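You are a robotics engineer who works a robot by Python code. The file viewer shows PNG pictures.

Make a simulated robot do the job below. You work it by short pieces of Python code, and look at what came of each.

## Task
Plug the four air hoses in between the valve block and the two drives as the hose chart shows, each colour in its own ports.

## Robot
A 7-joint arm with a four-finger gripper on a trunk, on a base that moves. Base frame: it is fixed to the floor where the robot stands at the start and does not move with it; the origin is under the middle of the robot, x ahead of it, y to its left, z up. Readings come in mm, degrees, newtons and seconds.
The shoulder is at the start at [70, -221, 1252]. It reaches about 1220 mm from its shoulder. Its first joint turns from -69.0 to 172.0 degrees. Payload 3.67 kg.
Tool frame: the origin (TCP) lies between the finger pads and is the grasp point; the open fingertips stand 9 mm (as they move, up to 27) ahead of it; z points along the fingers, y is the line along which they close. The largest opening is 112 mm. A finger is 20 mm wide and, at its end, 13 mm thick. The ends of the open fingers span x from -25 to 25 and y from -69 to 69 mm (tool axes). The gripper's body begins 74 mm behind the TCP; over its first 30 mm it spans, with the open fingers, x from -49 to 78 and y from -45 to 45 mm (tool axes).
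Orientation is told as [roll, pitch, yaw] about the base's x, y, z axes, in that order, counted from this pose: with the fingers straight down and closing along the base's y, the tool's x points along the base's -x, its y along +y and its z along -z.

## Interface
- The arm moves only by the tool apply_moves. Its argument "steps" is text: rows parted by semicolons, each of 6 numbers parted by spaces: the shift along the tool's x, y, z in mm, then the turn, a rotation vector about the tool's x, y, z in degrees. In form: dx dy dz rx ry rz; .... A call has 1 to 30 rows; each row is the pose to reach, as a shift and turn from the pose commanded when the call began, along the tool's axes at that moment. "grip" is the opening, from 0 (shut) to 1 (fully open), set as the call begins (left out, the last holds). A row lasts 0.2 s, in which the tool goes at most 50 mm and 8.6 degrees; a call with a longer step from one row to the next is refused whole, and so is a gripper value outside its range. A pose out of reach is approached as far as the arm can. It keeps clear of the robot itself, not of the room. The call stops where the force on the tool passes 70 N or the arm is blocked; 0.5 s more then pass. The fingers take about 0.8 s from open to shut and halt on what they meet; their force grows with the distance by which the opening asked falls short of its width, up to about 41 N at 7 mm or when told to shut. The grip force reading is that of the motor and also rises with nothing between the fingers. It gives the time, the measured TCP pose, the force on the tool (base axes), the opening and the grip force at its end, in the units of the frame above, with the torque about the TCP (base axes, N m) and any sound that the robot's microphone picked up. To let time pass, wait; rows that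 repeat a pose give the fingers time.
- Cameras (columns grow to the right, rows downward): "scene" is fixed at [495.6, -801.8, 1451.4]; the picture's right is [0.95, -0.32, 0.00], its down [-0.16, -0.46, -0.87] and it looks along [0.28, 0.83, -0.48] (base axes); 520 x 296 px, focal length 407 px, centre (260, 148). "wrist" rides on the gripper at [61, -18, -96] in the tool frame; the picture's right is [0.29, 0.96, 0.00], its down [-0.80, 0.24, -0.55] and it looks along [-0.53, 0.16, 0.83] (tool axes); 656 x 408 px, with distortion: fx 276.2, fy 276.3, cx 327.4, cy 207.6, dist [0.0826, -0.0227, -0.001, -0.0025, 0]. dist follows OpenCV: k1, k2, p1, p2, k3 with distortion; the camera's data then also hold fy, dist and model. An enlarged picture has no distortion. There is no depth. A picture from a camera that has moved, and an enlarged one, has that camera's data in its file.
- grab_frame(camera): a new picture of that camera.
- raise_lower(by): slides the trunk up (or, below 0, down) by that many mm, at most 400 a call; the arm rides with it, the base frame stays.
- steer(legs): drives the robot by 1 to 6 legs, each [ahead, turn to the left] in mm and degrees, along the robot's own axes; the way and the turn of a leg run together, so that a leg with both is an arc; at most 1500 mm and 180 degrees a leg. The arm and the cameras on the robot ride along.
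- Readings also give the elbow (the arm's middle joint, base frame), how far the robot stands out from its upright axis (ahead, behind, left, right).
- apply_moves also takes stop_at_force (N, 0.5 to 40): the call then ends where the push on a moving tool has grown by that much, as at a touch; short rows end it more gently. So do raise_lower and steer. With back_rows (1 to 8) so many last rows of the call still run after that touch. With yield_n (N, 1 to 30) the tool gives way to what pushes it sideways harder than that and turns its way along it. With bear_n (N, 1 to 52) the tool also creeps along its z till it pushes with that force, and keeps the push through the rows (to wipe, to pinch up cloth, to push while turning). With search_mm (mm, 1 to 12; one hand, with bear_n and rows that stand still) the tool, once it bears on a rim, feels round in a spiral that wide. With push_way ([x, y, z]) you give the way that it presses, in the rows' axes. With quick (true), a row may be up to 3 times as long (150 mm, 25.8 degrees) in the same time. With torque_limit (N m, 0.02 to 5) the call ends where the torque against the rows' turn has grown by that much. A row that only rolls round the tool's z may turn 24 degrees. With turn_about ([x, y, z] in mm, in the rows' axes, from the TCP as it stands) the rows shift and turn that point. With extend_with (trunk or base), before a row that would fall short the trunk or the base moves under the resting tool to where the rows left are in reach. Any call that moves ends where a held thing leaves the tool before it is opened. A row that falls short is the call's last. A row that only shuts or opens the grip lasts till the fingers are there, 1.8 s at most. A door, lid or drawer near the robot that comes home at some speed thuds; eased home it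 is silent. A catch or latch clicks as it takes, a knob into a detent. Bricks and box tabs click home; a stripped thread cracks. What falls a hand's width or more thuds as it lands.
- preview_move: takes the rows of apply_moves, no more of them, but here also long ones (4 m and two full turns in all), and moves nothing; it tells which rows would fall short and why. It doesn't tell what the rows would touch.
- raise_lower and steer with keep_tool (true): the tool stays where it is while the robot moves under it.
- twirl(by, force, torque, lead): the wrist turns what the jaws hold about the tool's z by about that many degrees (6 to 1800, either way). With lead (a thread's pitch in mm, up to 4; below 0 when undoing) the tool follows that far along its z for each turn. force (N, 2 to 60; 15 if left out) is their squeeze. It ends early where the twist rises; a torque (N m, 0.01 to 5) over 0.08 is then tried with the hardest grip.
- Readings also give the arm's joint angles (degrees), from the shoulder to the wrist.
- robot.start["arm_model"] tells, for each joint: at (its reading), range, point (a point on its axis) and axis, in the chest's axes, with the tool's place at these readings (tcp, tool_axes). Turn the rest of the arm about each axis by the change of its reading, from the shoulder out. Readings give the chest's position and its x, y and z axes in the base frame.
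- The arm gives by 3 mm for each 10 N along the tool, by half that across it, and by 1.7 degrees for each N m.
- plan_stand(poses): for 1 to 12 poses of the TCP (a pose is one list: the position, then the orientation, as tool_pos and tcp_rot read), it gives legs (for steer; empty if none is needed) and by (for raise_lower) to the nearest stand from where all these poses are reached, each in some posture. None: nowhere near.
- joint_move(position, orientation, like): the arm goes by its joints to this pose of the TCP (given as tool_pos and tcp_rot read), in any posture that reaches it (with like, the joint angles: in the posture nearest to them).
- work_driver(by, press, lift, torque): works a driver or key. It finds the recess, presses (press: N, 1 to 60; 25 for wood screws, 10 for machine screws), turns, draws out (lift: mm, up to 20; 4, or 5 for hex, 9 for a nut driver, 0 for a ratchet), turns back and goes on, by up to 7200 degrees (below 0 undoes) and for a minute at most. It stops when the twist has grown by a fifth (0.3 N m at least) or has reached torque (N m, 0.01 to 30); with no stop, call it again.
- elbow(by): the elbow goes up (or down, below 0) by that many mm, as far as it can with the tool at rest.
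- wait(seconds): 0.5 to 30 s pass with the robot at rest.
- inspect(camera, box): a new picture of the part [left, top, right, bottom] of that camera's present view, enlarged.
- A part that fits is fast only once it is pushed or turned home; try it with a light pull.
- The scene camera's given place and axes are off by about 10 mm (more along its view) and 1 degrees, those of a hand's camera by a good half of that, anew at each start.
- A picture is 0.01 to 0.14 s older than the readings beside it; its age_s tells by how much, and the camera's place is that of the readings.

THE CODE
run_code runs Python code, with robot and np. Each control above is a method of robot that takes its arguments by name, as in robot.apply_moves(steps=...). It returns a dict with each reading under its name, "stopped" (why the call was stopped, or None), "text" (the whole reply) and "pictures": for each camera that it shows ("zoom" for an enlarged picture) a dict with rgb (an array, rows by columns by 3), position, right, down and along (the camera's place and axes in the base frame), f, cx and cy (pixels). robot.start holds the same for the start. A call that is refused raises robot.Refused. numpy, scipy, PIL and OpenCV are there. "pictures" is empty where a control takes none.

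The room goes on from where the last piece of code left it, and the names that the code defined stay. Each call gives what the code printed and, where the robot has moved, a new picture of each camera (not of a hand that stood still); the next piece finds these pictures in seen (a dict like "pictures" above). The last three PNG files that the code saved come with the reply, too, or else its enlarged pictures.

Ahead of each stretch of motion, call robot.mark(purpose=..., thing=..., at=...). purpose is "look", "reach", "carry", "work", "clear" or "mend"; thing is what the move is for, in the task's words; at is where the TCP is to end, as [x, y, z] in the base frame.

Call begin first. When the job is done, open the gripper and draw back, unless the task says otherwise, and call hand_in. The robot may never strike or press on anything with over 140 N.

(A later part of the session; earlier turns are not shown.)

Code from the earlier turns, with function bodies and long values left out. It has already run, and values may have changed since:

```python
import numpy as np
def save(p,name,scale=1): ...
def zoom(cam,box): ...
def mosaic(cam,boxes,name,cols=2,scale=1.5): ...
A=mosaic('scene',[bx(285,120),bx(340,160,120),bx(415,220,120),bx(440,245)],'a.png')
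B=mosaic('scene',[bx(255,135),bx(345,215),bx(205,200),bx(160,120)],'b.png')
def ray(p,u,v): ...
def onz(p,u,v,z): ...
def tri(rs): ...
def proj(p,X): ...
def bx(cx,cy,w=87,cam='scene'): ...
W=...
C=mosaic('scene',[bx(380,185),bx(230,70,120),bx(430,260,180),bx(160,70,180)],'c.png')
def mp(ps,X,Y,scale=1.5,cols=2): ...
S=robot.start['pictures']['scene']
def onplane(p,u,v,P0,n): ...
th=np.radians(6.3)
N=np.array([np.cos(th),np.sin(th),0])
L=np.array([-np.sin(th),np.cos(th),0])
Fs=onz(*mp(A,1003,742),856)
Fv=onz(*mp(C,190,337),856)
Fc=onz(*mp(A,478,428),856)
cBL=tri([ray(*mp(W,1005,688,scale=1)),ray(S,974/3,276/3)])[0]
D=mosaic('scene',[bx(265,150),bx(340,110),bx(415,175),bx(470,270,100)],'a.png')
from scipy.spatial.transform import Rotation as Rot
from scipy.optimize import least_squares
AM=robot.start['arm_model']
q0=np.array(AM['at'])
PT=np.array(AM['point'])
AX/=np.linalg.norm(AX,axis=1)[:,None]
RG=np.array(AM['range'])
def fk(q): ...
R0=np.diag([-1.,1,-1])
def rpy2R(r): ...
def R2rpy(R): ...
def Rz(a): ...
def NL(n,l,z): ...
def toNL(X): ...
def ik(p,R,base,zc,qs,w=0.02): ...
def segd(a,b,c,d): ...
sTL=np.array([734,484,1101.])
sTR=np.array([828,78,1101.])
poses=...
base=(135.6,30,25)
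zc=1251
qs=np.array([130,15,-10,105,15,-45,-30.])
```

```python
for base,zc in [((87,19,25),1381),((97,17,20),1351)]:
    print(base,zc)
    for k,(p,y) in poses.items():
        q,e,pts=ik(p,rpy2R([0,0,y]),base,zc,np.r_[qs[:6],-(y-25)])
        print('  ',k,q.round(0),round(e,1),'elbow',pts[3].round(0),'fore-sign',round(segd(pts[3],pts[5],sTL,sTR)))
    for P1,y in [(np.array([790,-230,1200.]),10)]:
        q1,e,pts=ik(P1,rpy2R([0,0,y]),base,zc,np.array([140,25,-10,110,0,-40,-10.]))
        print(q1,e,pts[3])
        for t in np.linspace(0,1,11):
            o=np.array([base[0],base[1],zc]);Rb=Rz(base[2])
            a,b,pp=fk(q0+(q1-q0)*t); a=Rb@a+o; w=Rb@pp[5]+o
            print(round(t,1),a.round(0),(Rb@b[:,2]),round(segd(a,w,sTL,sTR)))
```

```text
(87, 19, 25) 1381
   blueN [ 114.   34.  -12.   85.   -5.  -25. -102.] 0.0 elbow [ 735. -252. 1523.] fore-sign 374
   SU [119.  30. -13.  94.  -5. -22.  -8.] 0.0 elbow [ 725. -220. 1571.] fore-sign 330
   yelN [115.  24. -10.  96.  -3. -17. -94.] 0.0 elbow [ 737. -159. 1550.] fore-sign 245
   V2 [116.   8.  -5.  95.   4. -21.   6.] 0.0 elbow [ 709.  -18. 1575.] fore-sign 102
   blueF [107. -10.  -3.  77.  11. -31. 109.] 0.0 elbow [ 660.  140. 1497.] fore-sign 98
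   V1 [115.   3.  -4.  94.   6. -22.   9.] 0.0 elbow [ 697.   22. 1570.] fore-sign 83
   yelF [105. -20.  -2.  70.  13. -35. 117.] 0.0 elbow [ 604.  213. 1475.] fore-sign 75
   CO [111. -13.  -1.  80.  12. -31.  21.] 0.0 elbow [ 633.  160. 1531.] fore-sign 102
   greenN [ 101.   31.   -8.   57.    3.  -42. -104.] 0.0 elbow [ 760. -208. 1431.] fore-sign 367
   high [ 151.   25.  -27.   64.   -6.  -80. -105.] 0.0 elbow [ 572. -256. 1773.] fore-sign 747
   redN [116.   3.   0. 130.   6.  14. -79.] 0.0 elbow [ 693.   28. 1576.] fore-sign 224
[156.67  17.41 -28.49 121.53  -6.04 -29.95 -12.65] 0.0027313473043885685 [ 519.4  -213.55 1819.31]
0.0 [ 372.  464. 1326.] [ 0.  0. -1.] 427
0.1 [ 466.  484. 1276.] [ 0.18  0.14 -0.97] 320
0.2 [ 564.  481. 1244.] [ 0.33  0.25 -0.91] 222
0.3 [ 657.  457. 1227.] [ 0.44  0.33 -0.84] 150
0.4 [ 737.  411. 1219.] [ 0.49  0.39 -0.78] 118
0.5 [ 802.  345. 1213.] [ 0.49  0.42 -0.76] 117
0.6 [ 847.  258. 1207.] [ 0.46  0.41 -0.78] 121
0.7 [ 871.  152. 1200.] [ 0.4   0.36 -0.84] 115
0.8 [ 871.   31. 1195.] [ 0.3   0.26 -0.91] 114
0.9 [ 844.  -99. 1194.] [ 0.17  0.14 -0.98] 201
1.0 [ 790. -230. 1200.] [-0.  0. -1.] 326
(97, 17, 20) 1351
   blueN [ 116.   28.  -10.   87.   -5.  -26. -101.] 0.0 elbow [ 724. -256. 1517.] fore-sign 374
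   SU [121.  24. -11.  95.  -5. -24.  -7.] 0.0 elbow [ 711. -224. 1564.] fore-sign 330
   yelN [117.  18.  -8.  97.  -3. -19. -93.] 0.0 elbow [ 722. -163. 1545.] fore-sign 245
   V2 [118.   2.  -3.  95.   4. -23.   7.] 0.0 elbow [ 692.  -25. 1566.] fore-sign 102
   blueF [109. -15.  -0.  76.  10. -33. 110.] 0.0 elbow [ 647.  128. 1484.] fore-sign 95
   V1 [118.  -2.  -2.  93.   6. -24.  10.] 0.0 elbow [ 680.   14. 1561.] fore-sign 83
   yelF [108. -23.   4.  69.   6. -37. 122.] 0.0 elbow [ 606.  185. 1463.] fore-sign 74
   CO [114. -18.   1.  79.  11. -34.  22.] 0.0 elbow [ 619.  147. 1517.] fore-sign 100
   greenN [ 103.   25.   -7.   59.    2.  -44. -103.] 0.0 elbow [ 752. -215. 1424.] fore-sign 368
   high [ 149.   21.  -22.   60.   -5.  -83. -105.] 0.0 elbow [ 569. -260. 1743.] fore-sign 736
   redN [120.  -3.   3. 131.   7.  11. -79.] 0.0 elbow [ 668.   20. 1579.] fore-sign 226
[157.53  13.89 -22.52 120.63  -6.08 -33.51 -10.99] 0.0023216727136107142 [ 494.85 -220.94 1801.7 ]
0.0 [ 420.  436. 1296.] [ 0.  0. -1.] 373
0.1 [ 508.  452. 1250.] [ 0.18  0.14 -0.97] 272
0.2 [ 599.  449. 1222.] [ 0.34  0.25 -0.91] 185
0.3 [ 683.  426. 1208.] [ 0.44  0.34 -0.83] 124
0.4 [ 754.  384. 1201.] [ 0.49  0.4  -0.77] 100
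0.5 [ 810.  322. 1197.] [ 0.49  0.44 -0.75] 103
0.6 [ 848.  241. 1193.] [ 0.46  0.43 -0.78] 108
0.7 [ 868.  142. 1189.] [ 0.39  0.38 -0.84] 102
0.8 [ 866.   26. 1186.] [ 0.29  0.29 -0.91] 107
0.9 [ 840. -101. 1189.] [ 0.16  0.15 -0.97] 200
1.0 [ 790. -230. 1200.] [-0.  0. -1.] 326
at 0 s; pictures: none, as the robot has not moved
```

```python
LOG=[]
def rd(r,short=False):
    global last
    last=r
    print('t',r['time'],'pos',r['tool_pos'],'NL',toNL(r['tool_pos']).round(1),'rot',r['tcp_rot'],'F',r['ft_force'],'M',r['moment'],'w',r['width'],'gf',r['grip_force'],'stop',r['stopped'])
    if not short: print('   q',r['joint angles'],'elbow',r['elbow'])
    extra=[l for l in r['text'].split('\n') if not any(l.startswith(k) for k in ('time','tool_pos','tcp_rot','ft_force','moment','width','grip_force','joint angles','elbow','trunk travel','robot x','stands out','chest'))]
    if extra: print('   ',extra)
    return r
robot.mark(purpose='reach',thing='blue hose',at=[800,-240,1250])
r=rd(robot.raise_lower(by=130))
r=rd(robot.steer(legs=[[90,25]]))
print(r['text'])
```

```text
t 2.1 pos [446.9, 283.3, 1326.5] NL [ 475.3  232.5 1326.5] rot [0.0, 0.0, -0.1] F [0.8, -0.1, 0.5] M [0.0, 0.0, 0.0] w 111.9 gf 0.1 stop None
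   q [119.5, -0.1, 85.3, 107.5, 117.3, 77.4, -76.6] elbow [524.8, -183.1, 1637.3]
t 3.9 pos [372.1, 463.7, 1327.3] NL [ 420.7  420.1 1327.3] rot [0.1, -0.1, 24.8] F [0.3, -0.9, -0.2] M [0.01, -0.01, 0.03] w 111.9 gf 0.1 stop None
   q [119.5, -0.1, 85.3, 107.5, 117.3, 77.4, -76.6] elbow [639.9, 73.7, 1636.9]
time: 3.9
tool_pos: [372.1, 463.7, 1327.3]
tcp_rot: [0.1, -0.1, 24.8]
ft_force: [0.3, -0.9, -0.2]
moment: [0.01, -0.01, 0.03]
width: 111.9
grip_force: 0.1
joint angles: [119.5, -0.1, 85.3, 107.5, 117.3, 77.4, -76.6]
elbow: [639.9, 73.7, 1636.9]
trunk travel left (down, up): [-831.0, 9.0]
robot x, y, heading: [86.8, 20.5, 24.8]
stands out: [612.0, 280.0, 360.0, 300.0]
chest position: [85.8, 18.3, 1383.3]
chest axes: [[0.9071, 0.4209, 0.0007], [-0.4209, 0.9071, 0.0008], [-0.0002, -0.001, 1.0]]
at 4 s; pictures: scene, wrist
```

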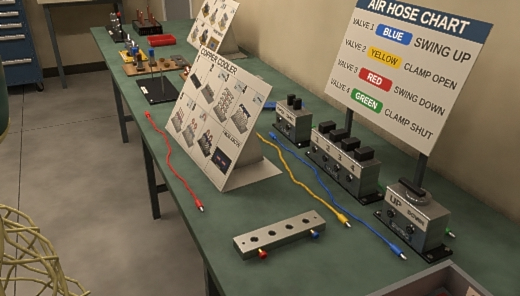

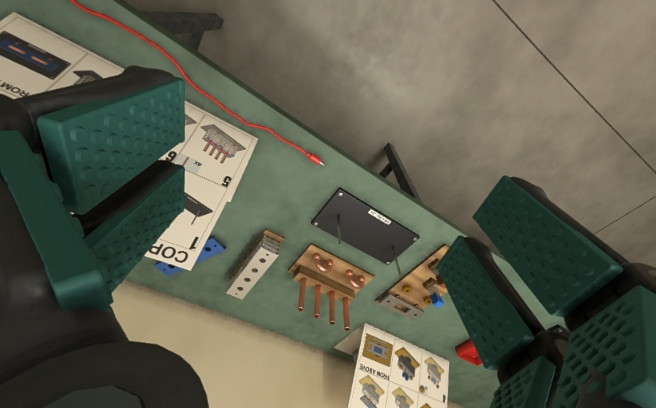

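```python
W1=seen['wrist']
W1z=mosaic('wrist',[bx(310,160,110,'wrist'),bx(360,215,140,'wrist'),bx(200,250,140,'wrist'),bx(240,150,110,'wrist')],'a.png',scale=1)
base=(86,19,24.9);zc=1383
P1=np.array([800,-240,1250.])
q1,e,pts=ik(P1,rpy2R([0,0,10]),base,zc,np.array([140,25,-10,110,0,-40,-10.]));print(q1,e)
r=rd(robot.joint_move(position=list(P1),orientation=[0,0,10],like=[float(x) for x in q1]))
```

```text
[160.47  16.43 -29.51 119.04  -6.55 -36.12 -13.01] 0.0023754770917043862
t 9.9 pos [800.6, -240.1, 1249.6] NL [ 769.4 -326.5 1249.6] rot [0.1, 0.2, 10.0] F [-1.0, -0.3, 0.8] M [0.0, 0.03, 0.02] w 111.9 gf 0.1 stop None
   q [160.4, 16.3, -29.4, 119.1, -6.6, -36.2, -12.9] elbow [487.3, -221.1, 1838.2]
at 10 s; pictures: scene, wrist, a.png
```

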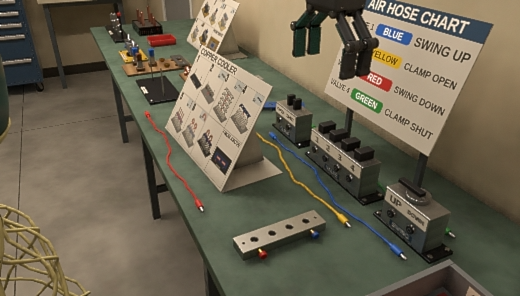

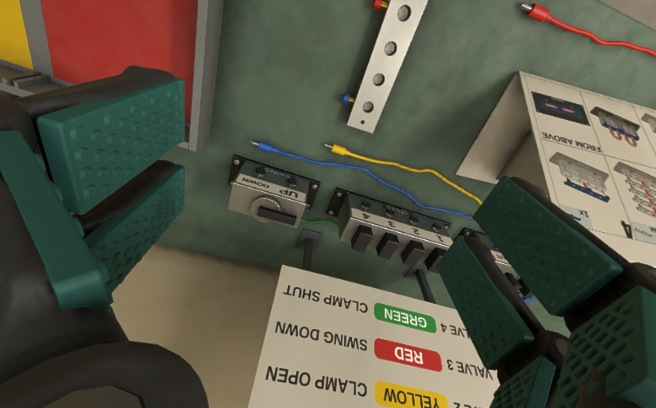

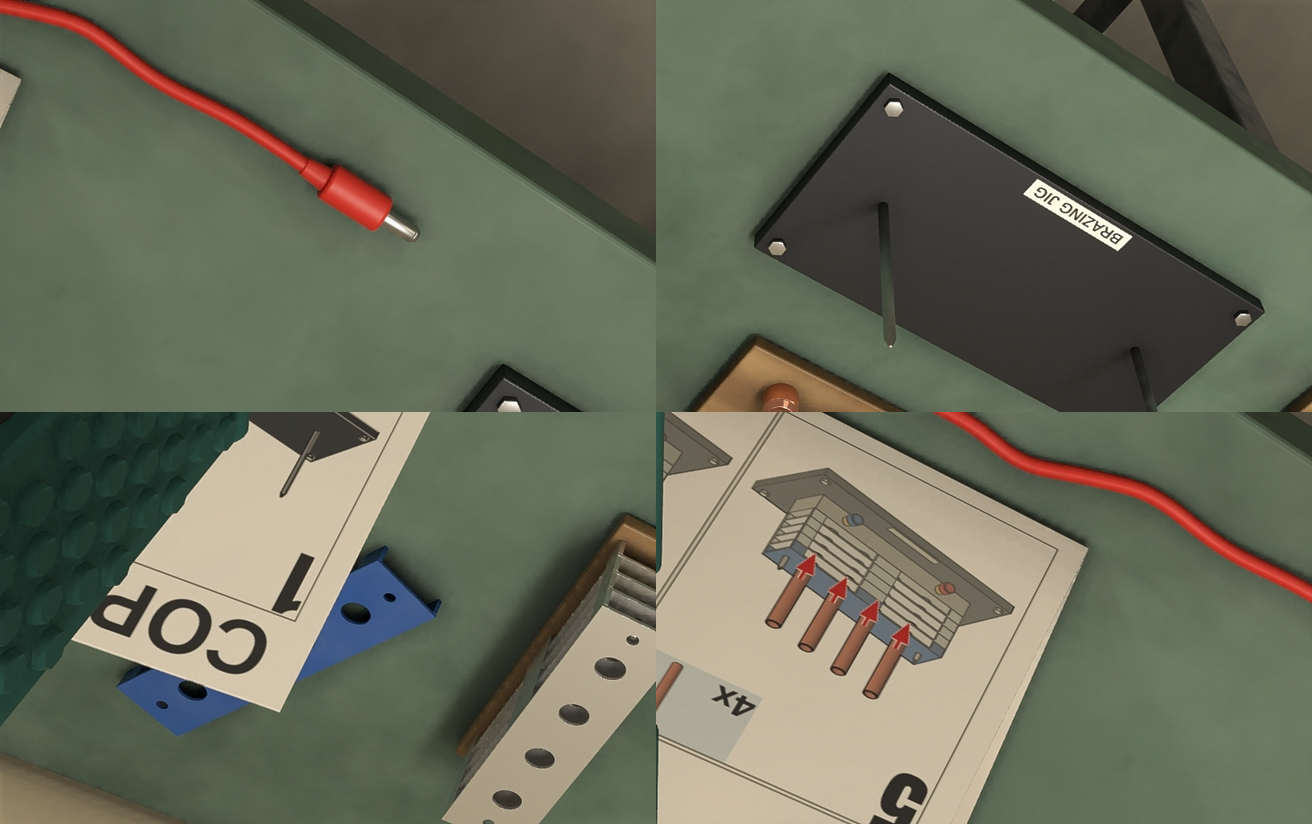

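```python
W2=seen['wrist'];S2=seen['scene']
W2z=mosaic('wrist',[bx(280,180,120,'wrist'),bx(385,215,130,'wrist'),bx(345,135,110,'wrist'),bx(490,130,190,'wrist')],'a.png',scale=1.2)
W2y=mosaic('wrist',[bx(540,35,110,'wrist'),bx(380,60,190,'wrist'),bx(310,250,140,'wrist'),bx(480,260,160,'wrist')],'b.png',scale=1.2)
G=mosaic('scene',[bx(335,40,150),bx(355,55,87)],'c.png')
```

```text
at 10 s; pictures: a.png, b.png, c.png
```

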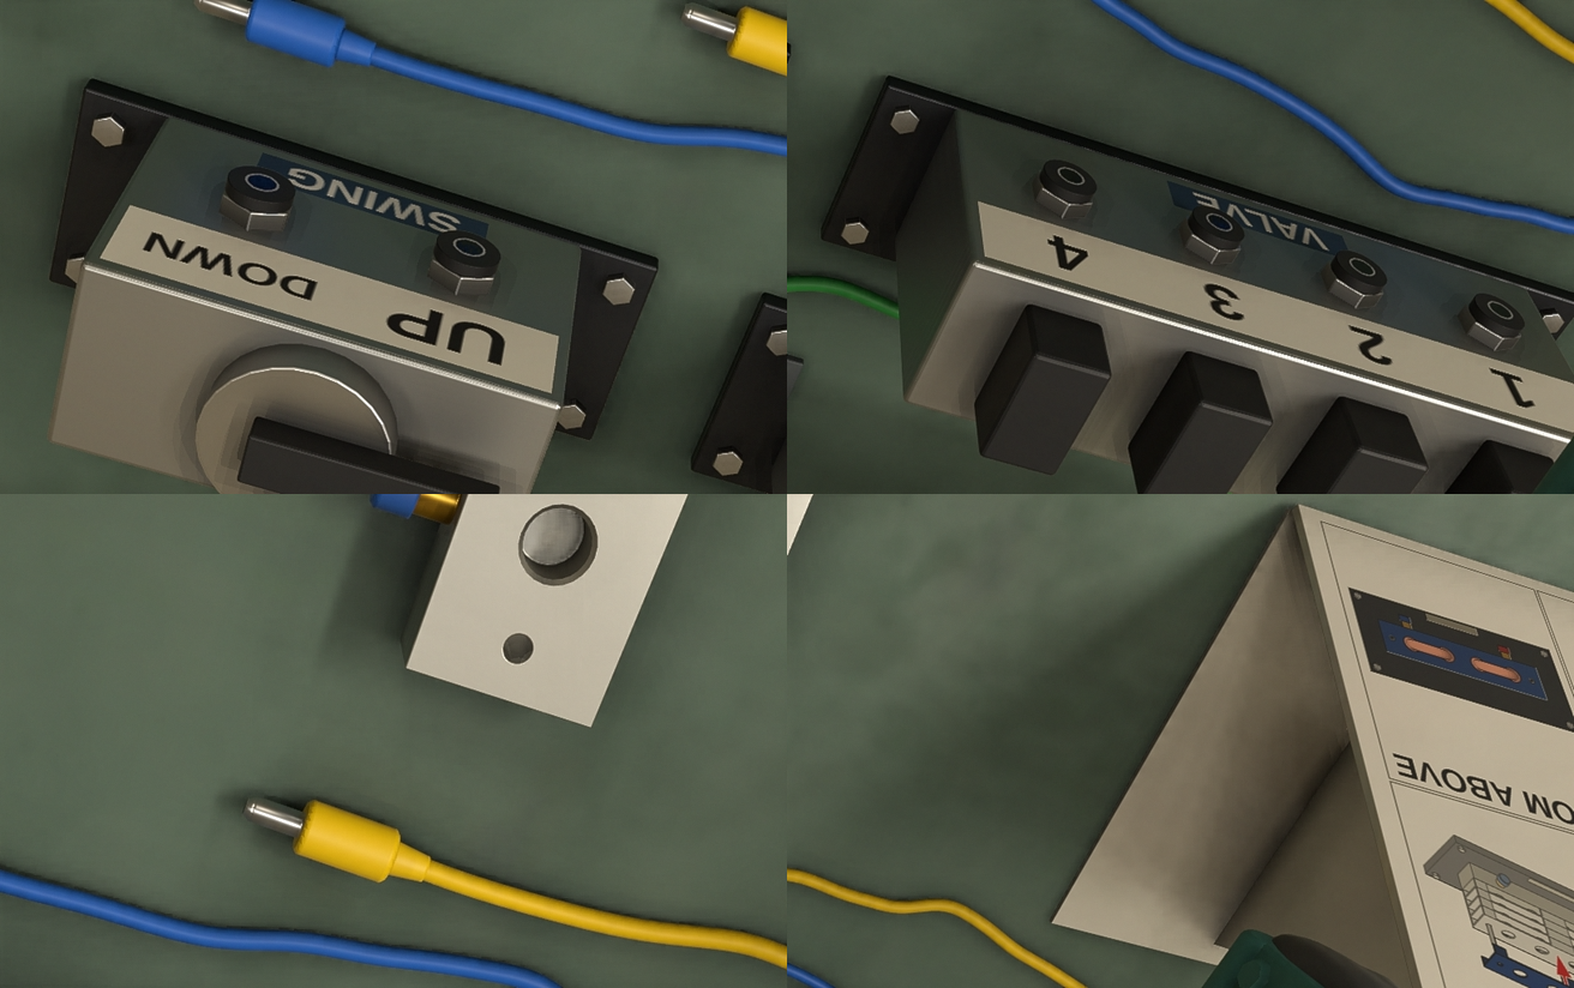

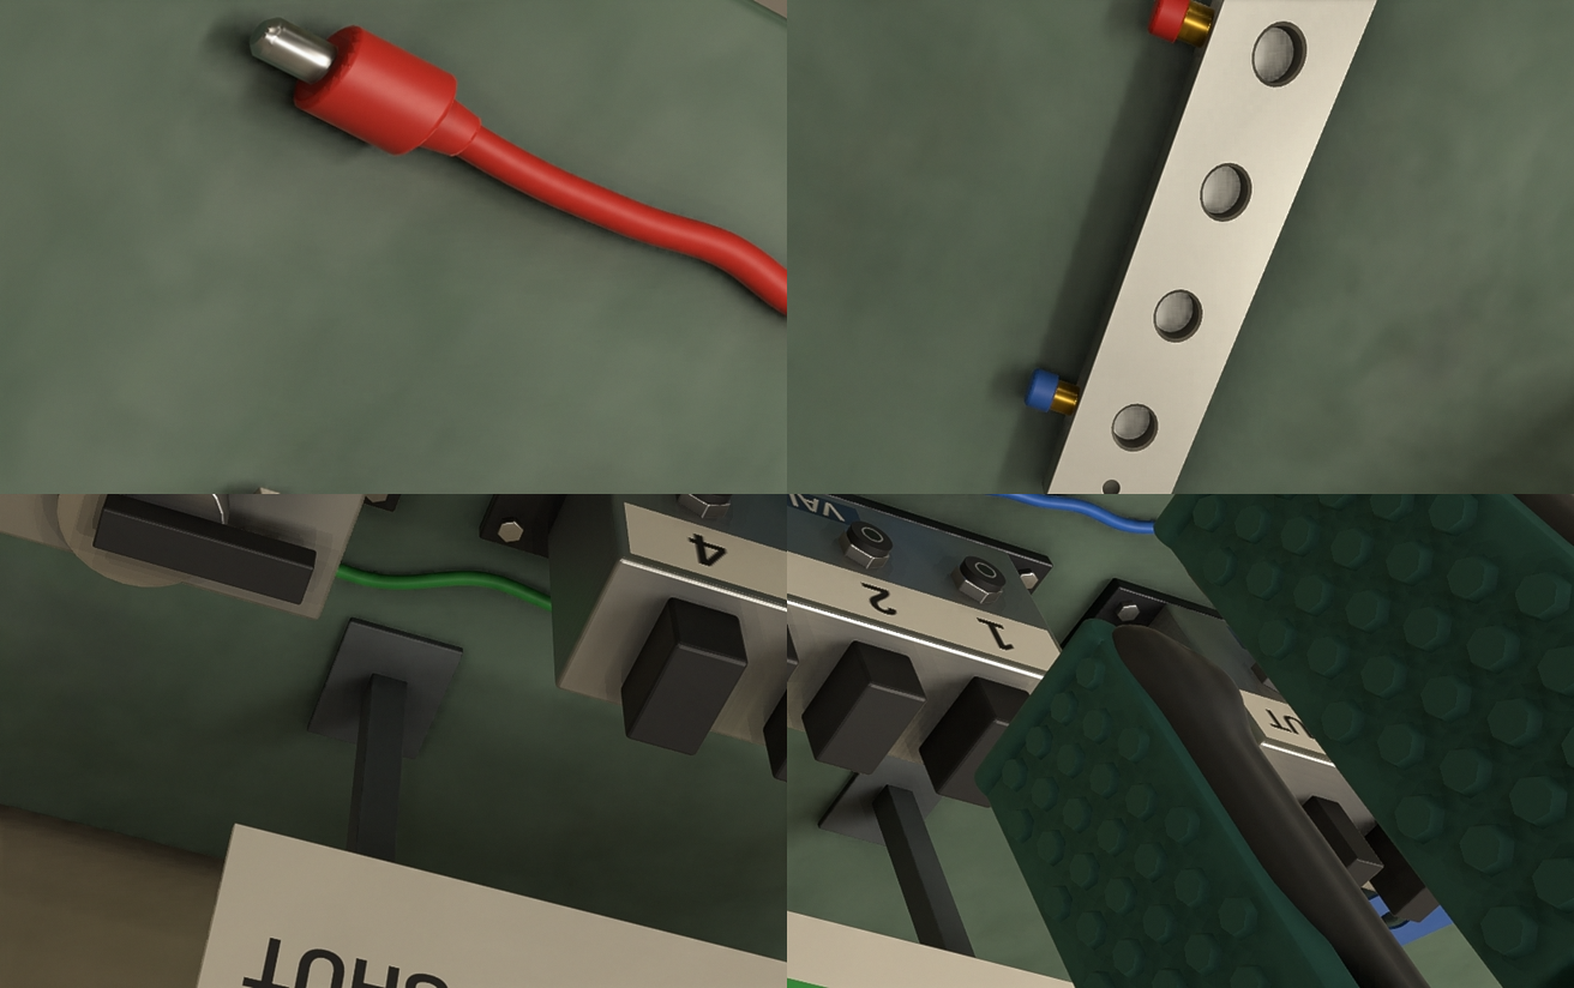

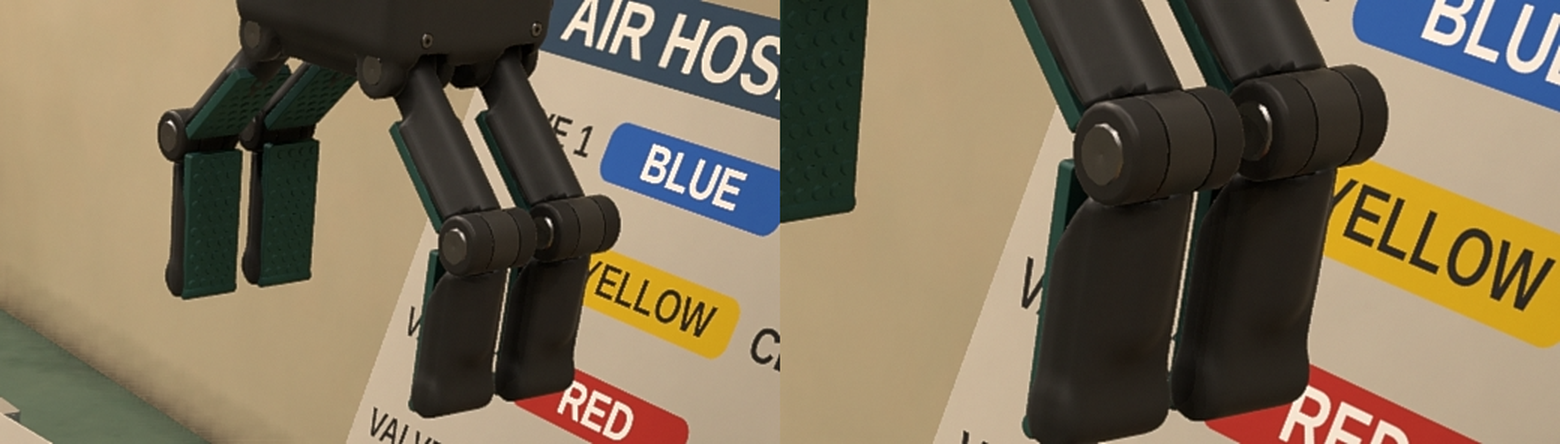

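```python
OBS=[]
def camR(p): 
    R=np.array([p['right'],p['down'],p['along']],float).T
    u,_,vt=np.linalg.svd(R); return u@vt
def ob(name,cam,a,sig=1.0):
    p,u,v=a
    o,d=ray(p,u,v); R=camR(p); dc=R.T@d
    OBS.append(dict(n=name,cam=cam,o=o,R=R,x=dc[:2]/dc[2],sig=np.hypot(sig/p['f'],0.0006 if cam=='wrist' else 0.0002)))
CAL={'scene':np.zeros(6),'wrist':np.zeros(6)}
def corr(o,R,c): return o+R@c[:3],R@Rot.from_rotvec(np.radians(c[3:])).as_matrix()
def cp(p,cam):
    o,R=corr(np.array(p['position'],float),camR(p),CAL[cam]); q=dict(p); q.update(position=o,right=R[:,0],down=R[:,1],along=R[:,2]); return q
PTS={}
EXTRA=[]
def ba(verbose=True):
    names=sorted({o['n'] for o in OBS if sum(k['n']==o['n'] for k in OBS)>1})
    ob_=[o for o in OBS if o['n'] in names]
    X0=[]
    for n in names:
        if n in PTS: X0.append(PTS[n]);continue
        rs=[]
        for o in ob_:
            if o['n']==n:
                d=o['R']@np.r_[o['x'],1];rs.append((o['o'],d/np.linalg.norm(d)))
        X0.append(tri(rs)[0])
    idx=np.array([names.index(o['n']) for o in ob_]);O=np.array([o['o'] for o in ob_]);Rs=np.array([o['R'] for o in ob_]);xs=np.array([o['x'] for o in ob_]);sg=np.array([o['sig'] for o in ob_]);isw=np.array([o['cam']=='wrist' for o in ob_])
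    def f(v):
        X=v[12:].reshape(-1,3)
        c=np.einsum('nij,ni->nj',Rs,X[idx]-O)
        for m,k in((~isw,v[:6]),(isw,v[6:12])):
            c[m]=(c[m]-k[:3])@Rot.from_rotvec(np.radians(k[3:])).as_matrix()
        res=((c[:,:2]/c[:,2:]-xs)/sg[:,None]).ravel()
        P=dict(zip(names,X))
        ex=[e(P) for e in EXTRA]
        return np.r_[res,v[:3]/10,v[3:6]/1,v[6:9]/5,v[9:12]/.6,np.concatenate([np.atleast_1d(e) for e in ex]) if ex else []]
    s=least_squares(f,np.r_[CAL['scene'],CAL['wrist'],np.ravel(X0)],loss='soft_l1',f_scale=2)
    CAL['scene']=s.x[:6];CAL['wrist']=s.x[6:12]
    res=f(s.x)[:2*len(ob_)].reshape(-1,2)
    cov=np.linalg.inv(s.jac.T@s.jac);sd=np.sqrt(np.diag(cov))
    print('cal',CAL,'sd',sd[:12],'rms',np.sqrt((res**2).mean()))
    for i,n in enumerate(names):
        PTS[n]=s.x[12+3*i:15+3*i]
        if verbose: print(n,PTS[n].round(1),'NL',toNL(PTS[n]).round(1),'sd',sd[12+3*i:15+3*i].round(1),'res',np.abs(res[idx==i]).max(1).round(1))
for n,ps,x,y in [('SD',A,893,533),('SU',A,225,626),('V1',A,996,155),('V2',A,1066,213),('V3',A,1140,275),('V4',C,103,165),('CO',A,328,220),('CS',A,408,289),
 ('sFR',A,1079,767),('sBR',A,1236,702),('sFL',B,1475,201),('vFR',C,251,355),('vBR',C,392,310),('bTip',A,870,799),('yTip',B,1221,334),('rTip',B,376,774),('barH',B,904,243),('barC1',B,891,177),('barC2',B,1000,286),
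 ('sgnB',D,549,427),('chBR',D,512,498),('chBL',D,1028,64),('cFR',D,702,169),('sgnTL',C,985,60),('sgnBL',B,1217,738),('jig1',B,1095,493),('jig2',C,1072,708)]:
    ob(n,'scene',mp(ps,x,y))
for n,ps,x,y in [('SD',W2z,261,183),('SU',W2z,467,247),('V4',W2z,1070,176),('V3',W2z,1217,223),('V2',W2z,1361,267),('V1',W2z,1497,311),('sFR',W2z,108,131),('sFL',W2z,619,290),('vFR',W2z,904,121),('vBR',W2z,854,232),
 ('yTip',W2z,248,808),('barH',W2z,518,648),('barC1',W2z,592,726),('barC2',W2z,407,668),('sgnB',W2z,1052,922),('bTip',W2z,199,1),('rTip',W2y,260,35),('chBR',W2y,234,824),('cFR',W2y,1128,611)]:
    ob(n,'wrist',mp(ps,x,y,scale=1.2))
for n,ps,x,y in [('rFar',W1z,418,236),('jig1',W1z,894,107),('jig2',W1z,1243,319),('sgnTL',W1z,279,712),('sgnBL',W1z,1088,548),('rFar',W,526,195),('sgnTL',W,941,404),('sgnBL',W,3,207),('jig2',W,610,503),('chBL',W,1005,688)]:
    ob(n,'wrist',mp(ps,x,y,scale=1),sig=4)
ba()
```

```text
cal {'scene': array([-7.9 , -8.26,  0.94, -0.84,  0.22, -0.34]), 'wrist': array([-1.73, -0.02,  1.88, -0.34,  0.12, -0.2 ])} sd [4.96 6.13 7.01 0.31 0.37 0.28 3.36 3.83 4.55 0.38 0.32 0.24] rms 0.3430616949974707
SD [1004.  -275.3  882.9] NL [ 967.7 -383.8  882.9] sd [5.9 3.7 7.7] res [0.1 0.1]
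SU [ 996.1 -216.7  883.6] NL [ 966.3 -324.7  883.6] sd [6.2 3.3 7.8] res [0.2 0.1]
V1 [957.4  94.1 884.2] NL [961.9 -11.5 884.2] sd [7.5 4.5 8.5] res [1.2 0.7]
V2 [963.8  41.3 884.1] NL [962.5 -64.7 884.1] sd [7.3 3.9 8.4] res [0.1 0.1]
V3 [970.3 -12.4 884.7] NL [ 963.  -118.8  884.7] sd [7.  3.4 8.2] res [0.7 0.4]
V4 [977.1 -65.1 884.1] NL [ 964.  -171.9  884.1] sd [6.8 3.1 8.1] res [0.1 0.1]
bTip [ 981.7 -310.9  838.3] NL [ 941.6 -416.7  838.3] sd [5.6 4.  8.1] res [0.6 0.6]
barC1 [ 857.8 -121.3  857.1] NL [ 839.3 -214.7  857.1] sd [5.4 3.  8. ] res [0.9 0.7]
barC2 [ 865.8 -169.4  856.6] NL [ 842.  -263.4  856.6] sd [5.2 2.9 8. ] res [0.2 0.2]
barH [ 849.  -148.   858.1] NL [ 827.6 -240.3  858.1] sd [5.1 2.9 8. ] res [0.2 0.2]
cFR [964.2 199.9 844.7] NL [980.3  92.9 844.7] sd [8.3 6.3 9.3] res [0.4 0.4]
chBL [1054.7  241.1  988.3] NL [1074.7  123.9  988.3] sd [5.1 6.  6.4] res [0. 0.]
chBR [1103.8 -177.9  990.2] NL [1077.6 -298.   990.2] sd [7.4 3.4 7.2] res [0.9 1.3]
jig1 [565.9 675.8 847.8] NL [636.7 609.7 847.8] sd [6.5 4.7 6.3] res [0.1 0.4]
jig2 [533.1 921.2 848.5] NL [631.  857.1 848.5] sd [7.7 6.9 7.5] res [0.5 0.7 0.3]
rFar [535.3 599.9 840.9] NL [597.9 537.5 840.9] sd [6.5 5.  7.7] res [0.1 0. ]
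rTip [613.8 -27.4 841.1] NL [607.1 -94.6 841.1] sd [4.1 4.  8.2] res [0.2 0.2]
sFL [1010.8 -163.7  842.6] NL [ 986.7 -273.7  842.6] sd [6.6 3.2 8.3] res [0.1 0.1]
sFR [1030.1 -321.8  843.4] NL [ 988.5 -432.9  843.4] sd [6.  4.2 8.1] res [0.3 0.4]
sgnB [860.   79.6 835.2] NL [863.6 -15.3 835.2] sd [6.5 4.4 8.6] res [0.4 0.5]
sgnBL [586.2 451.5 838. ] NL [632.2 384.4 838. ] sd [5.4 3.5 5.7] res [0.  0.2 0.1]
sgnTL [ 732.2  482.6 1096.1] NL [ 780.7  399.4 1096.1] sd [5.7 3.6 5.7] res [0.2 0.1 0.5]
vBR [1053.3 -103.7  843.3] NL [1035.5 -218.7  843.3] sd [7.4 3.3 8.5] res [0.2 0.2]
vFR [1003.7 -109.9  843.7] NL [ 985.6 -219.4  843.7] sd [6.9 3.2 8.4] res [0.3 0.3]
yTip [ 922.2 -185.1  838.3] NL [ 896.4 -285.2  838.3] sd [5.7 3.1 8.2] res [0.1 0.1]
at 10 s; pictures: none, as the robot has not moved
```

```python
from scipy.interpolate import PchipInterpolator, CubicSpline
from scipy.spatial.transform import Slerp, RotationSpline
CMD=[np.array([800,-240,1250.]),rpy2R([0,0,10])]
def meas(): return np.array(last['tool_pos'],float),rpy2R(last['tcp_rot'])
def sync():
    CMD[0],CMD[1]=meas()
def path(wps,v=40,w=7.5,ease=True,start=None):
    p0,Rr=start if start is not None else CMD
    P=np.array([p0]+[np.array(a,float) for a,b in wps]);Rs=Rot.from_matrix([Rr]+[b for a,b in wps])
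    seg=np.maximum(np.linalg.norm(np.diff(P,axis=0),axis=1)/v,np.degrees((Rs[1:]*Rs[:-1].inv()).magnitude())/w)+1e-6
    T=np.r_[0,np.cumsum(seg)]
    fp=PchipInterpolator(T,P) if len(T)>2 else (lambda t:P[0]+np.outer(t/T[-1],P[1]-P[0]))
    fr=Slerp(T,Rs)
    t=np.linspace(0,T[-1],600);PP=fp(t);RR=fr(t)
    ds=np.maximum(np.linalg.norm(np.diff(PP,axis=0),axis=1)/v,np.degrees((RR[1:]*RR[:-1].inv()).magnitude())/w)+1e-9
    s=np.r_[0,np.cumsum(ds)];Ltot=s[-1]
    n=int(np.ceil(Ltot+(1.2 if ease and Ltot>1 else 0)));n=max(n,1)
    wt=np.ones(n)
    if ease and n>=3: wt[0]=0.5;wt[-1]=0.35
    if ease and n>=6: wt[-2]=0.8
    u=np.cumsum(wt)/wt.sum()*Ltot
    tt=np.clip(np.interp(u,s,t),0,T[-1])
    return list(zip(fp(tt),fr(tt).as_matrix()))
def rows(ps):
    p0,Rr=CMD
    return '; '.join(' '.join('%.2f'%x for x in np.r_[Rr.T@(p-p0),np.degrees(Rot.from_matrix(Rr.T@R).as_rotvec())]) for p,R in ps)
def run(ps,**kw):
    while ps:
        a,ps=ps[:30],ps[30:]
        r=rd(robot.apply_moves(steps=rows(a),**kw))
        if r['stopped'] or 'bear_n' in kw or 'yield_n' in kw: sync(); return r
        CMD[0],CMD[1]=np.array(a[-1][0]),a[-1][1]
    m=meas(); e=m[0]-CMD[0]; print('   err NL',toNL(e).round(1),'rot',np.degrees(Rot.from_matrix(m[1]@CMD[1].T).as_rotvec()).round(2))
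    return r
def go(wps,v=40,w=7.5,**kw): return run(path(wps,v,w),**kw)
def pv(wps,v=40,w=7.5):
    ps=path(wps,v,w); k=max(1,int(np.ceil(len(ps)/30))); print(len(ps),robot.preview_move(steps=rows(ps[::-1][::k][::-1]))['text'])
def Y(y): return rpy2R([0,0,y])
pv([(NL(870,-365,1010),Y(50)),(NL(938,-372,900),Y(97))])
robot.mark(purpose='reach',thing='blue hose',at=list(NL(938,-372,860)))
r=go([(NL(870,-365,1010),Y(50))],grip=0.36)
```

```text
15 every row is in reach
t 11.9 pos [905.7, -266.3, 1012.0] NL [ 871.  -364.1 1012. ] rot [-0.1, 0.2, 49.9] F [-0.7, 0.5, 0.3] M [0.01, 0.0, 0.03] w 40.7 gf 0.1 stop None
   q [134.0, 34.8, -16.4, 101.7, -24.6, -25.9, -39.5] elbow [669.7, -294.6, 1651.6]
    ["joints allow a turn about the tool's z of: [280.0, -160.0]"]
   err NL [1.  0.9 2. ] rot [-0.22  0.05 -0.1 ]
at 12 s; pictures: scene, wrist
```

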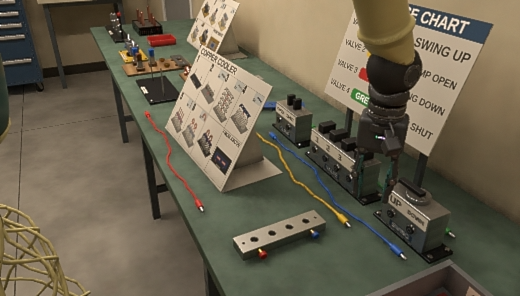

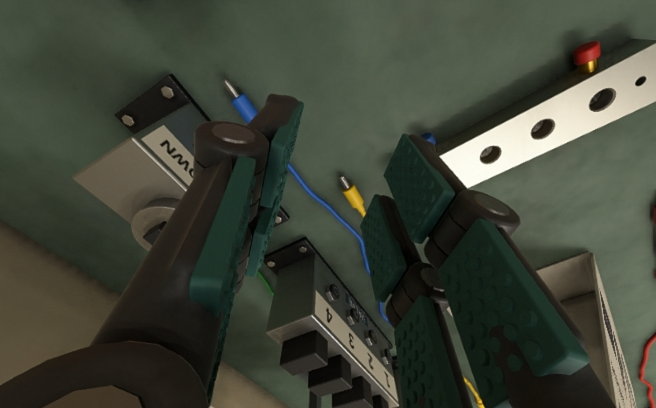

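```python
W3=seen['wrist'];S3=seen['scene'];P3=meas()
W3z=mosaic('wrist',[bx(165,105,130,'wrist'),bx(240,100,110,'wrist'),bx(310,230,150,'wrist'),bx(355,325,130,'wrist')],'a.png',scale=1.2)
W3y=mosaic('wrist',[bx(350,190,110,'wrist'),bx(480,160,130,'wrist'),bx(580,270,130,'wrist'),bx(590,90,130,'wrist')],'b.png',scale=1.2)
G3=mosaic('scene',[bx(390,75,150),bx(385,130,110),bx(390,180,100),bx(390,130,260)],'c.png')
```

```text
at 12 s; pictures: a.png, b.png, c.png
```

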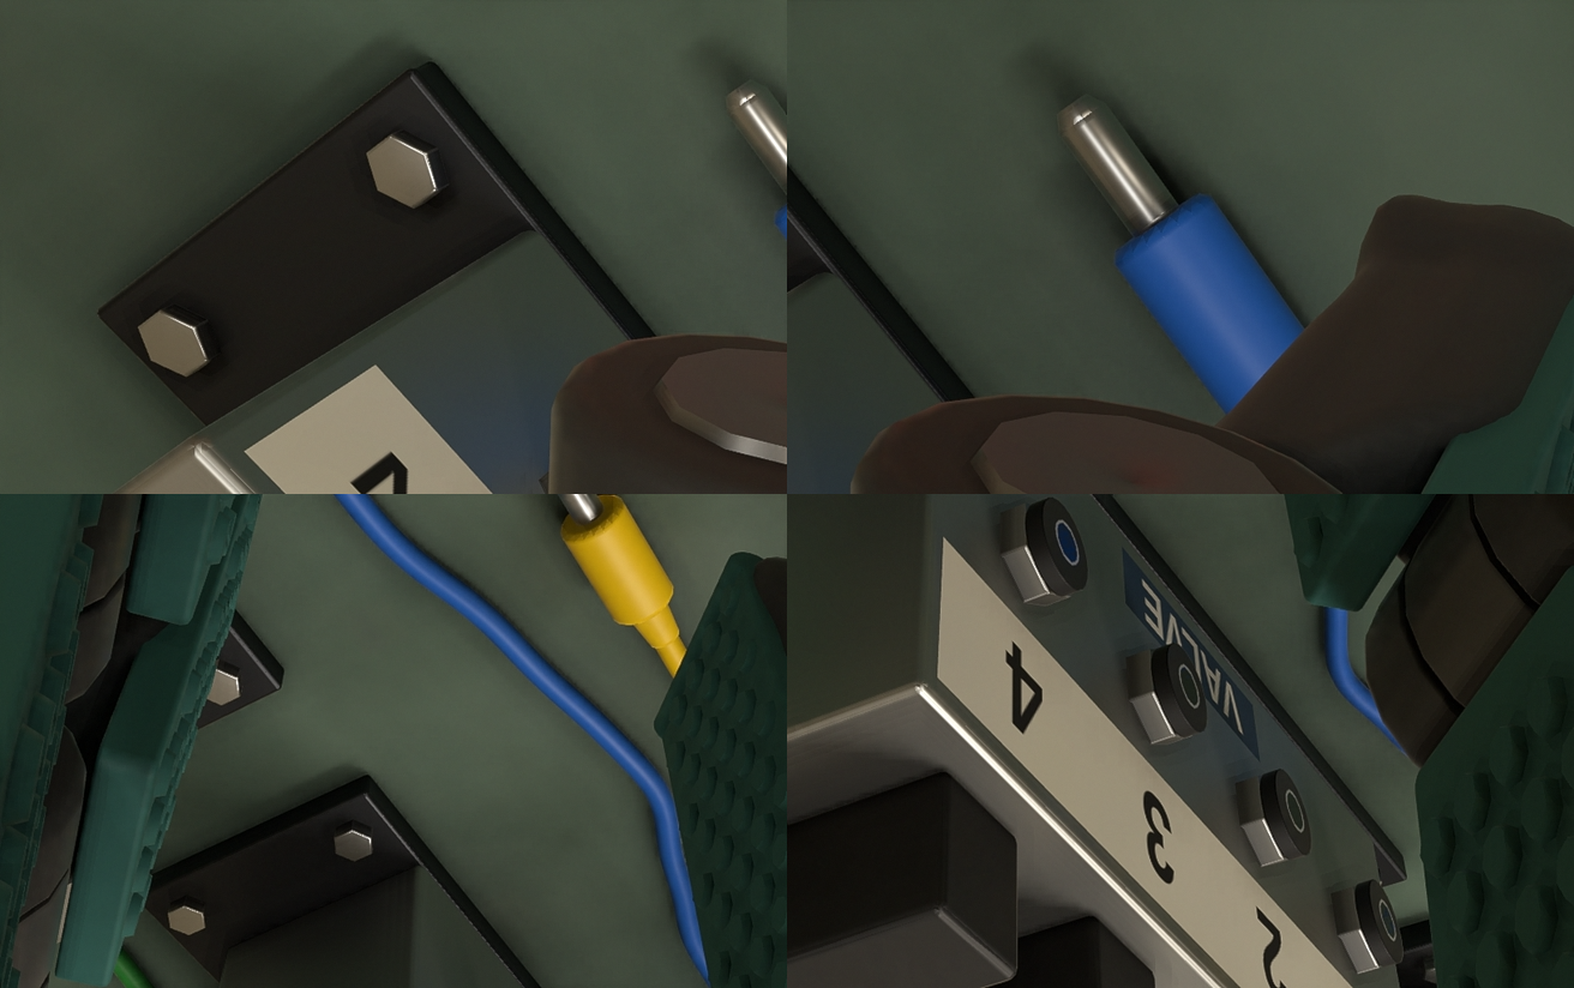

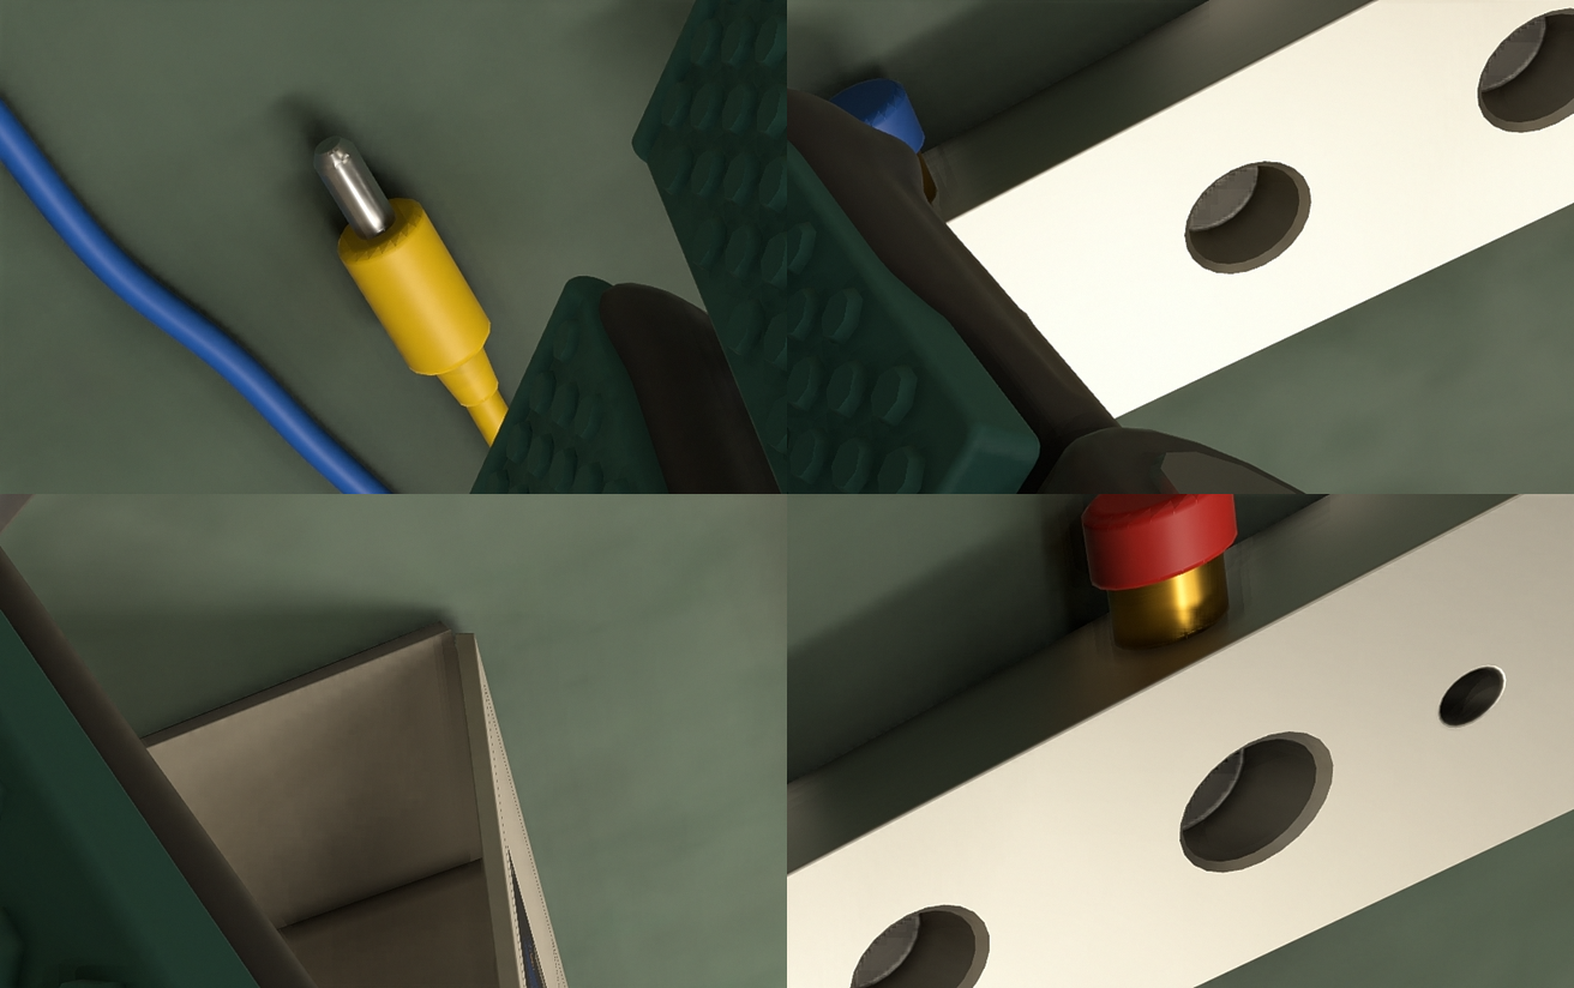

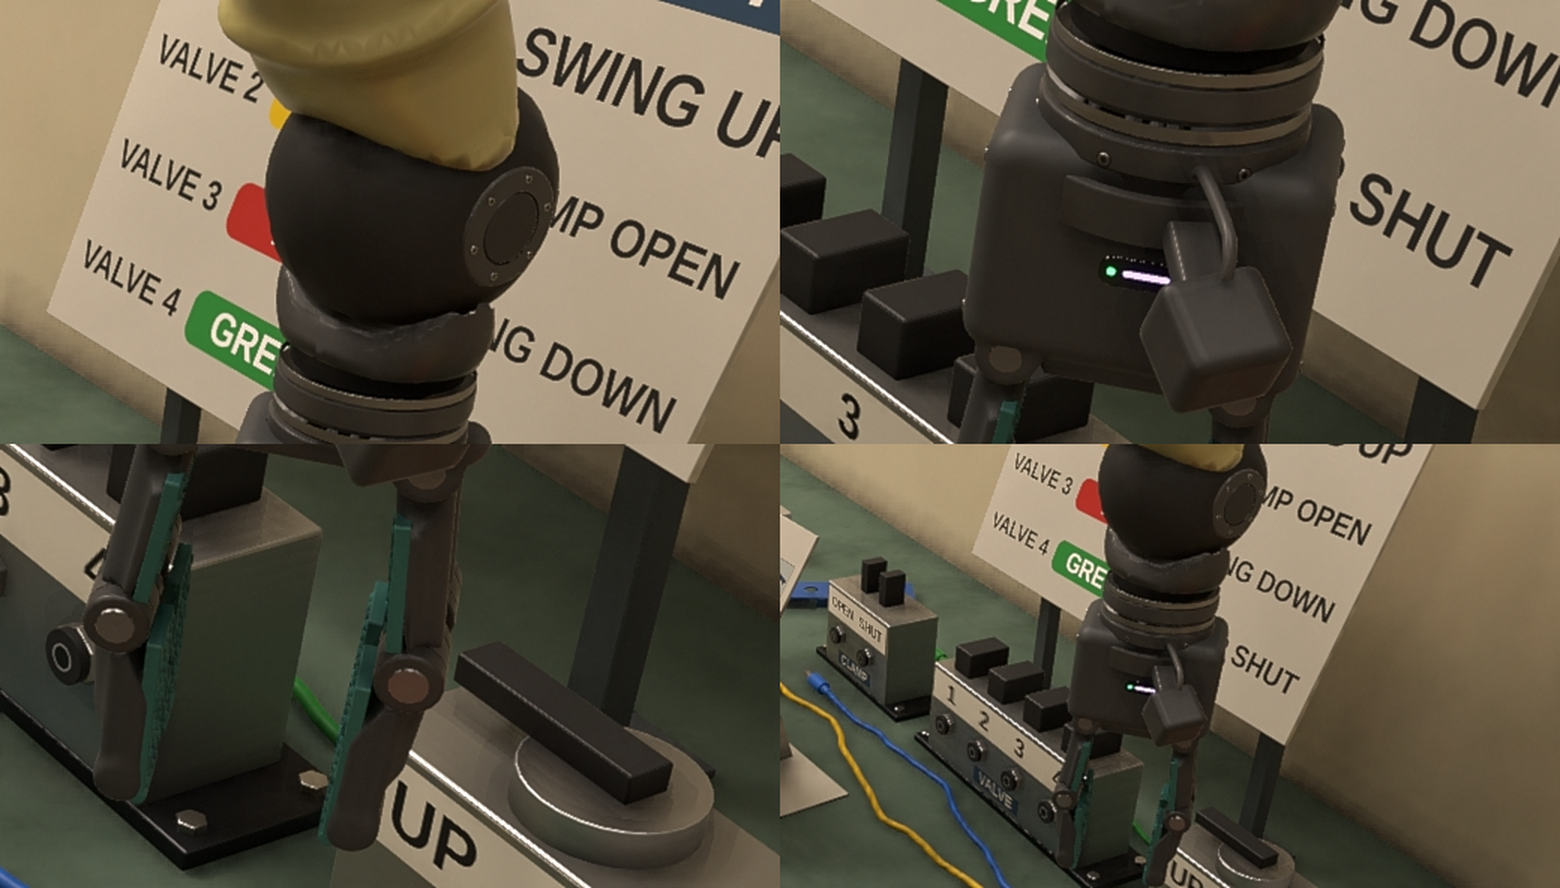

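```python
for n,ps,x,y in [('sFR',W3z,401,171),('sBR',W3z,173,343),('bTip',W3z,1075,104),('vFR',W3z,353,843),('vBR',W3z,186,919),('V4',W3z,1067,543),('V3',W3z,1189,687),('V2',W3z,1293,809),('V1',W3z,1386,917),('yTip',W3y,331,147)]:
    ob(n,'wrist',mp(ps,x,y,scale=1.2),sig=1.5)
ba()
G4=mosaic('scene',[bx(255,240),bx(400,250),bx(300,215),bx(270,80)],'a.png')
```

```text
cal {'scene': array([-6.09, -9.3 , -0.12, -0.96,  0.66, -0.37]), 'wrist': array([-5.88,  3.78,  5.05, -0.54, -0.2 ,  0.01])} sd [3.65 5.78 3.56 0.21 0.18 0.14 1.76 3.07 4.46 0.17 0.16 0.1 ] rms 0.43161229418517016
SD [1013.5 -278.8  881.3] NL [ 976.8 -388.3  881.3] sd [1.3 1.2 5.4] res [0.2 0.2]
SU [1005.9 -219.8  881.8] NL [ 975.7 -328.8  881.8] sd [1.3 1.2 5.4] res [0.1 0.1]
V1 [969.6  94.1 880.4] NL [974.1 -12.9 880.4] sd [1.2 1.7 5.5] res [1.1 0.7 0.3]
V2 [976.   41.  880.1] NL [974.6 -66.3 880.1] sd [1.2 1.5 5.4] res [0.4 0.1 0.2]
V3 [981.9 -13.5 881.4] NL [ 974.5 -121.2  881.4] sd [1.2 1.4 5.4] res [0.9 0.4 0.2]
V4 [988.3 -66.8 881.2] NL [ 975.  -174.8  881.2] sd [1.3 1.3 5.4] res [0.4 0.2 0.3]
bTip [ 990.3 -314.9  837. ] NL [ 949.8 -421.7  837. ] sd [1.3 1.1 5.3] res [0.1 2.  0.8]
barC1 [ 867.7 -123.   854.3] NL [ 848.9 -217.5  854.3] sd [1.1 1.2 5.4] res [0.9 0.6]
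barC2 [ 875.4 -171.4  854.1] NL [ 851.3 -266.5  854.1] sd [1.1 1.1 5.4] res [0.3 0.2]
barH [ 858.6 -149.9  855.4] NL [ 837.  -243.2  855.4] sd [1.1 1.1 5.4] res [0.2 0.1]
cFR [977.7 201.3 839.9] NL [993.9  92.8 839.9] sd [2.2 3.7 6.1] res [0.5 0.5]
chBL [1063.7  233.7  988.8] NL [1082.9  115.5  988.8] sd [1.5 2.5 5.7] res [0.1 0.4]
chBR [1113.8 -181.4  989.4] NL [1087.2 -302.5  989.4] sd [1.5 1.4 5.4] res [0.9 1.2]
jig1 [579.1 677.5 842.5] NL [650.  609.9 842.5] sd [1.8 3.1 5.9] res [0.1 0.5]
jig2 [547.8 927.4 841.1] NL [646.3 861.7 841.1] sd [2.3 5.4 6.8] res [0.5 0.7 0.1]
rFar [547.9 601.5 832.9] NL [610.6 537.8 832.9] sd [2.4 3.2 7.2] res [0.3 0.3]
rTip [623.  -27.2 837.1] NL [616.3 -95.4 837.1] sd [1.2 1.6 5.5] res [0.2 0.1]
sBR [1090.6 -319.4  840.8] NL [1048.9 -437.1  840.8] sd [1.4 1.3 5.4] res [0.1 0.1]
sFL [1021.4 -166.6  840.3] NL [ 996.9 -277.7  840.3] sd [1.4 1.2 5.4] res [0.1 0.1]
sFR [1040.1 -325.5  841.6] NL [ 998.1 -437.6  841.6] sd [1.3 1.2 5.4] res [0.9 0.5 0.7]
sgnB [871.5  79.6 831.1] NL [875.  -16.6 831.1] sd [1.4 2.2 5.6] res [0.5 0.5]
sgnBL [597.7 449.8 834.5] NL [643.5 381.5 834.5] sd [1.4 1.5 5.5] res [0.4 0.7 0.8]
sgnTL [ 743.6  480.5 1094.1] NL [ 791.9  396.  1094.1] sd [1.7 1.7 5.5] res [0.2 0.7 0.3]
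vBR [1064.6 -106.3  841.1] NL [1046.6 -222.4  841.1] sd [1.5 1.5 5.5] res [0.6 0.4 0.9]
vFR [1014.7 -112.3  841.1] NL [ 996.3 -223.   841.1] sd [1.3 1.3 5.4] res [0.5 0.3 0.2]
yTip [ 931.8 -187.7  836.2] NL [ 905.6 -288.8  836.2] sd [1.2 1.1 5.3] res [0.5 0.3 0.6]
at 12 s; pictures: a.png
```

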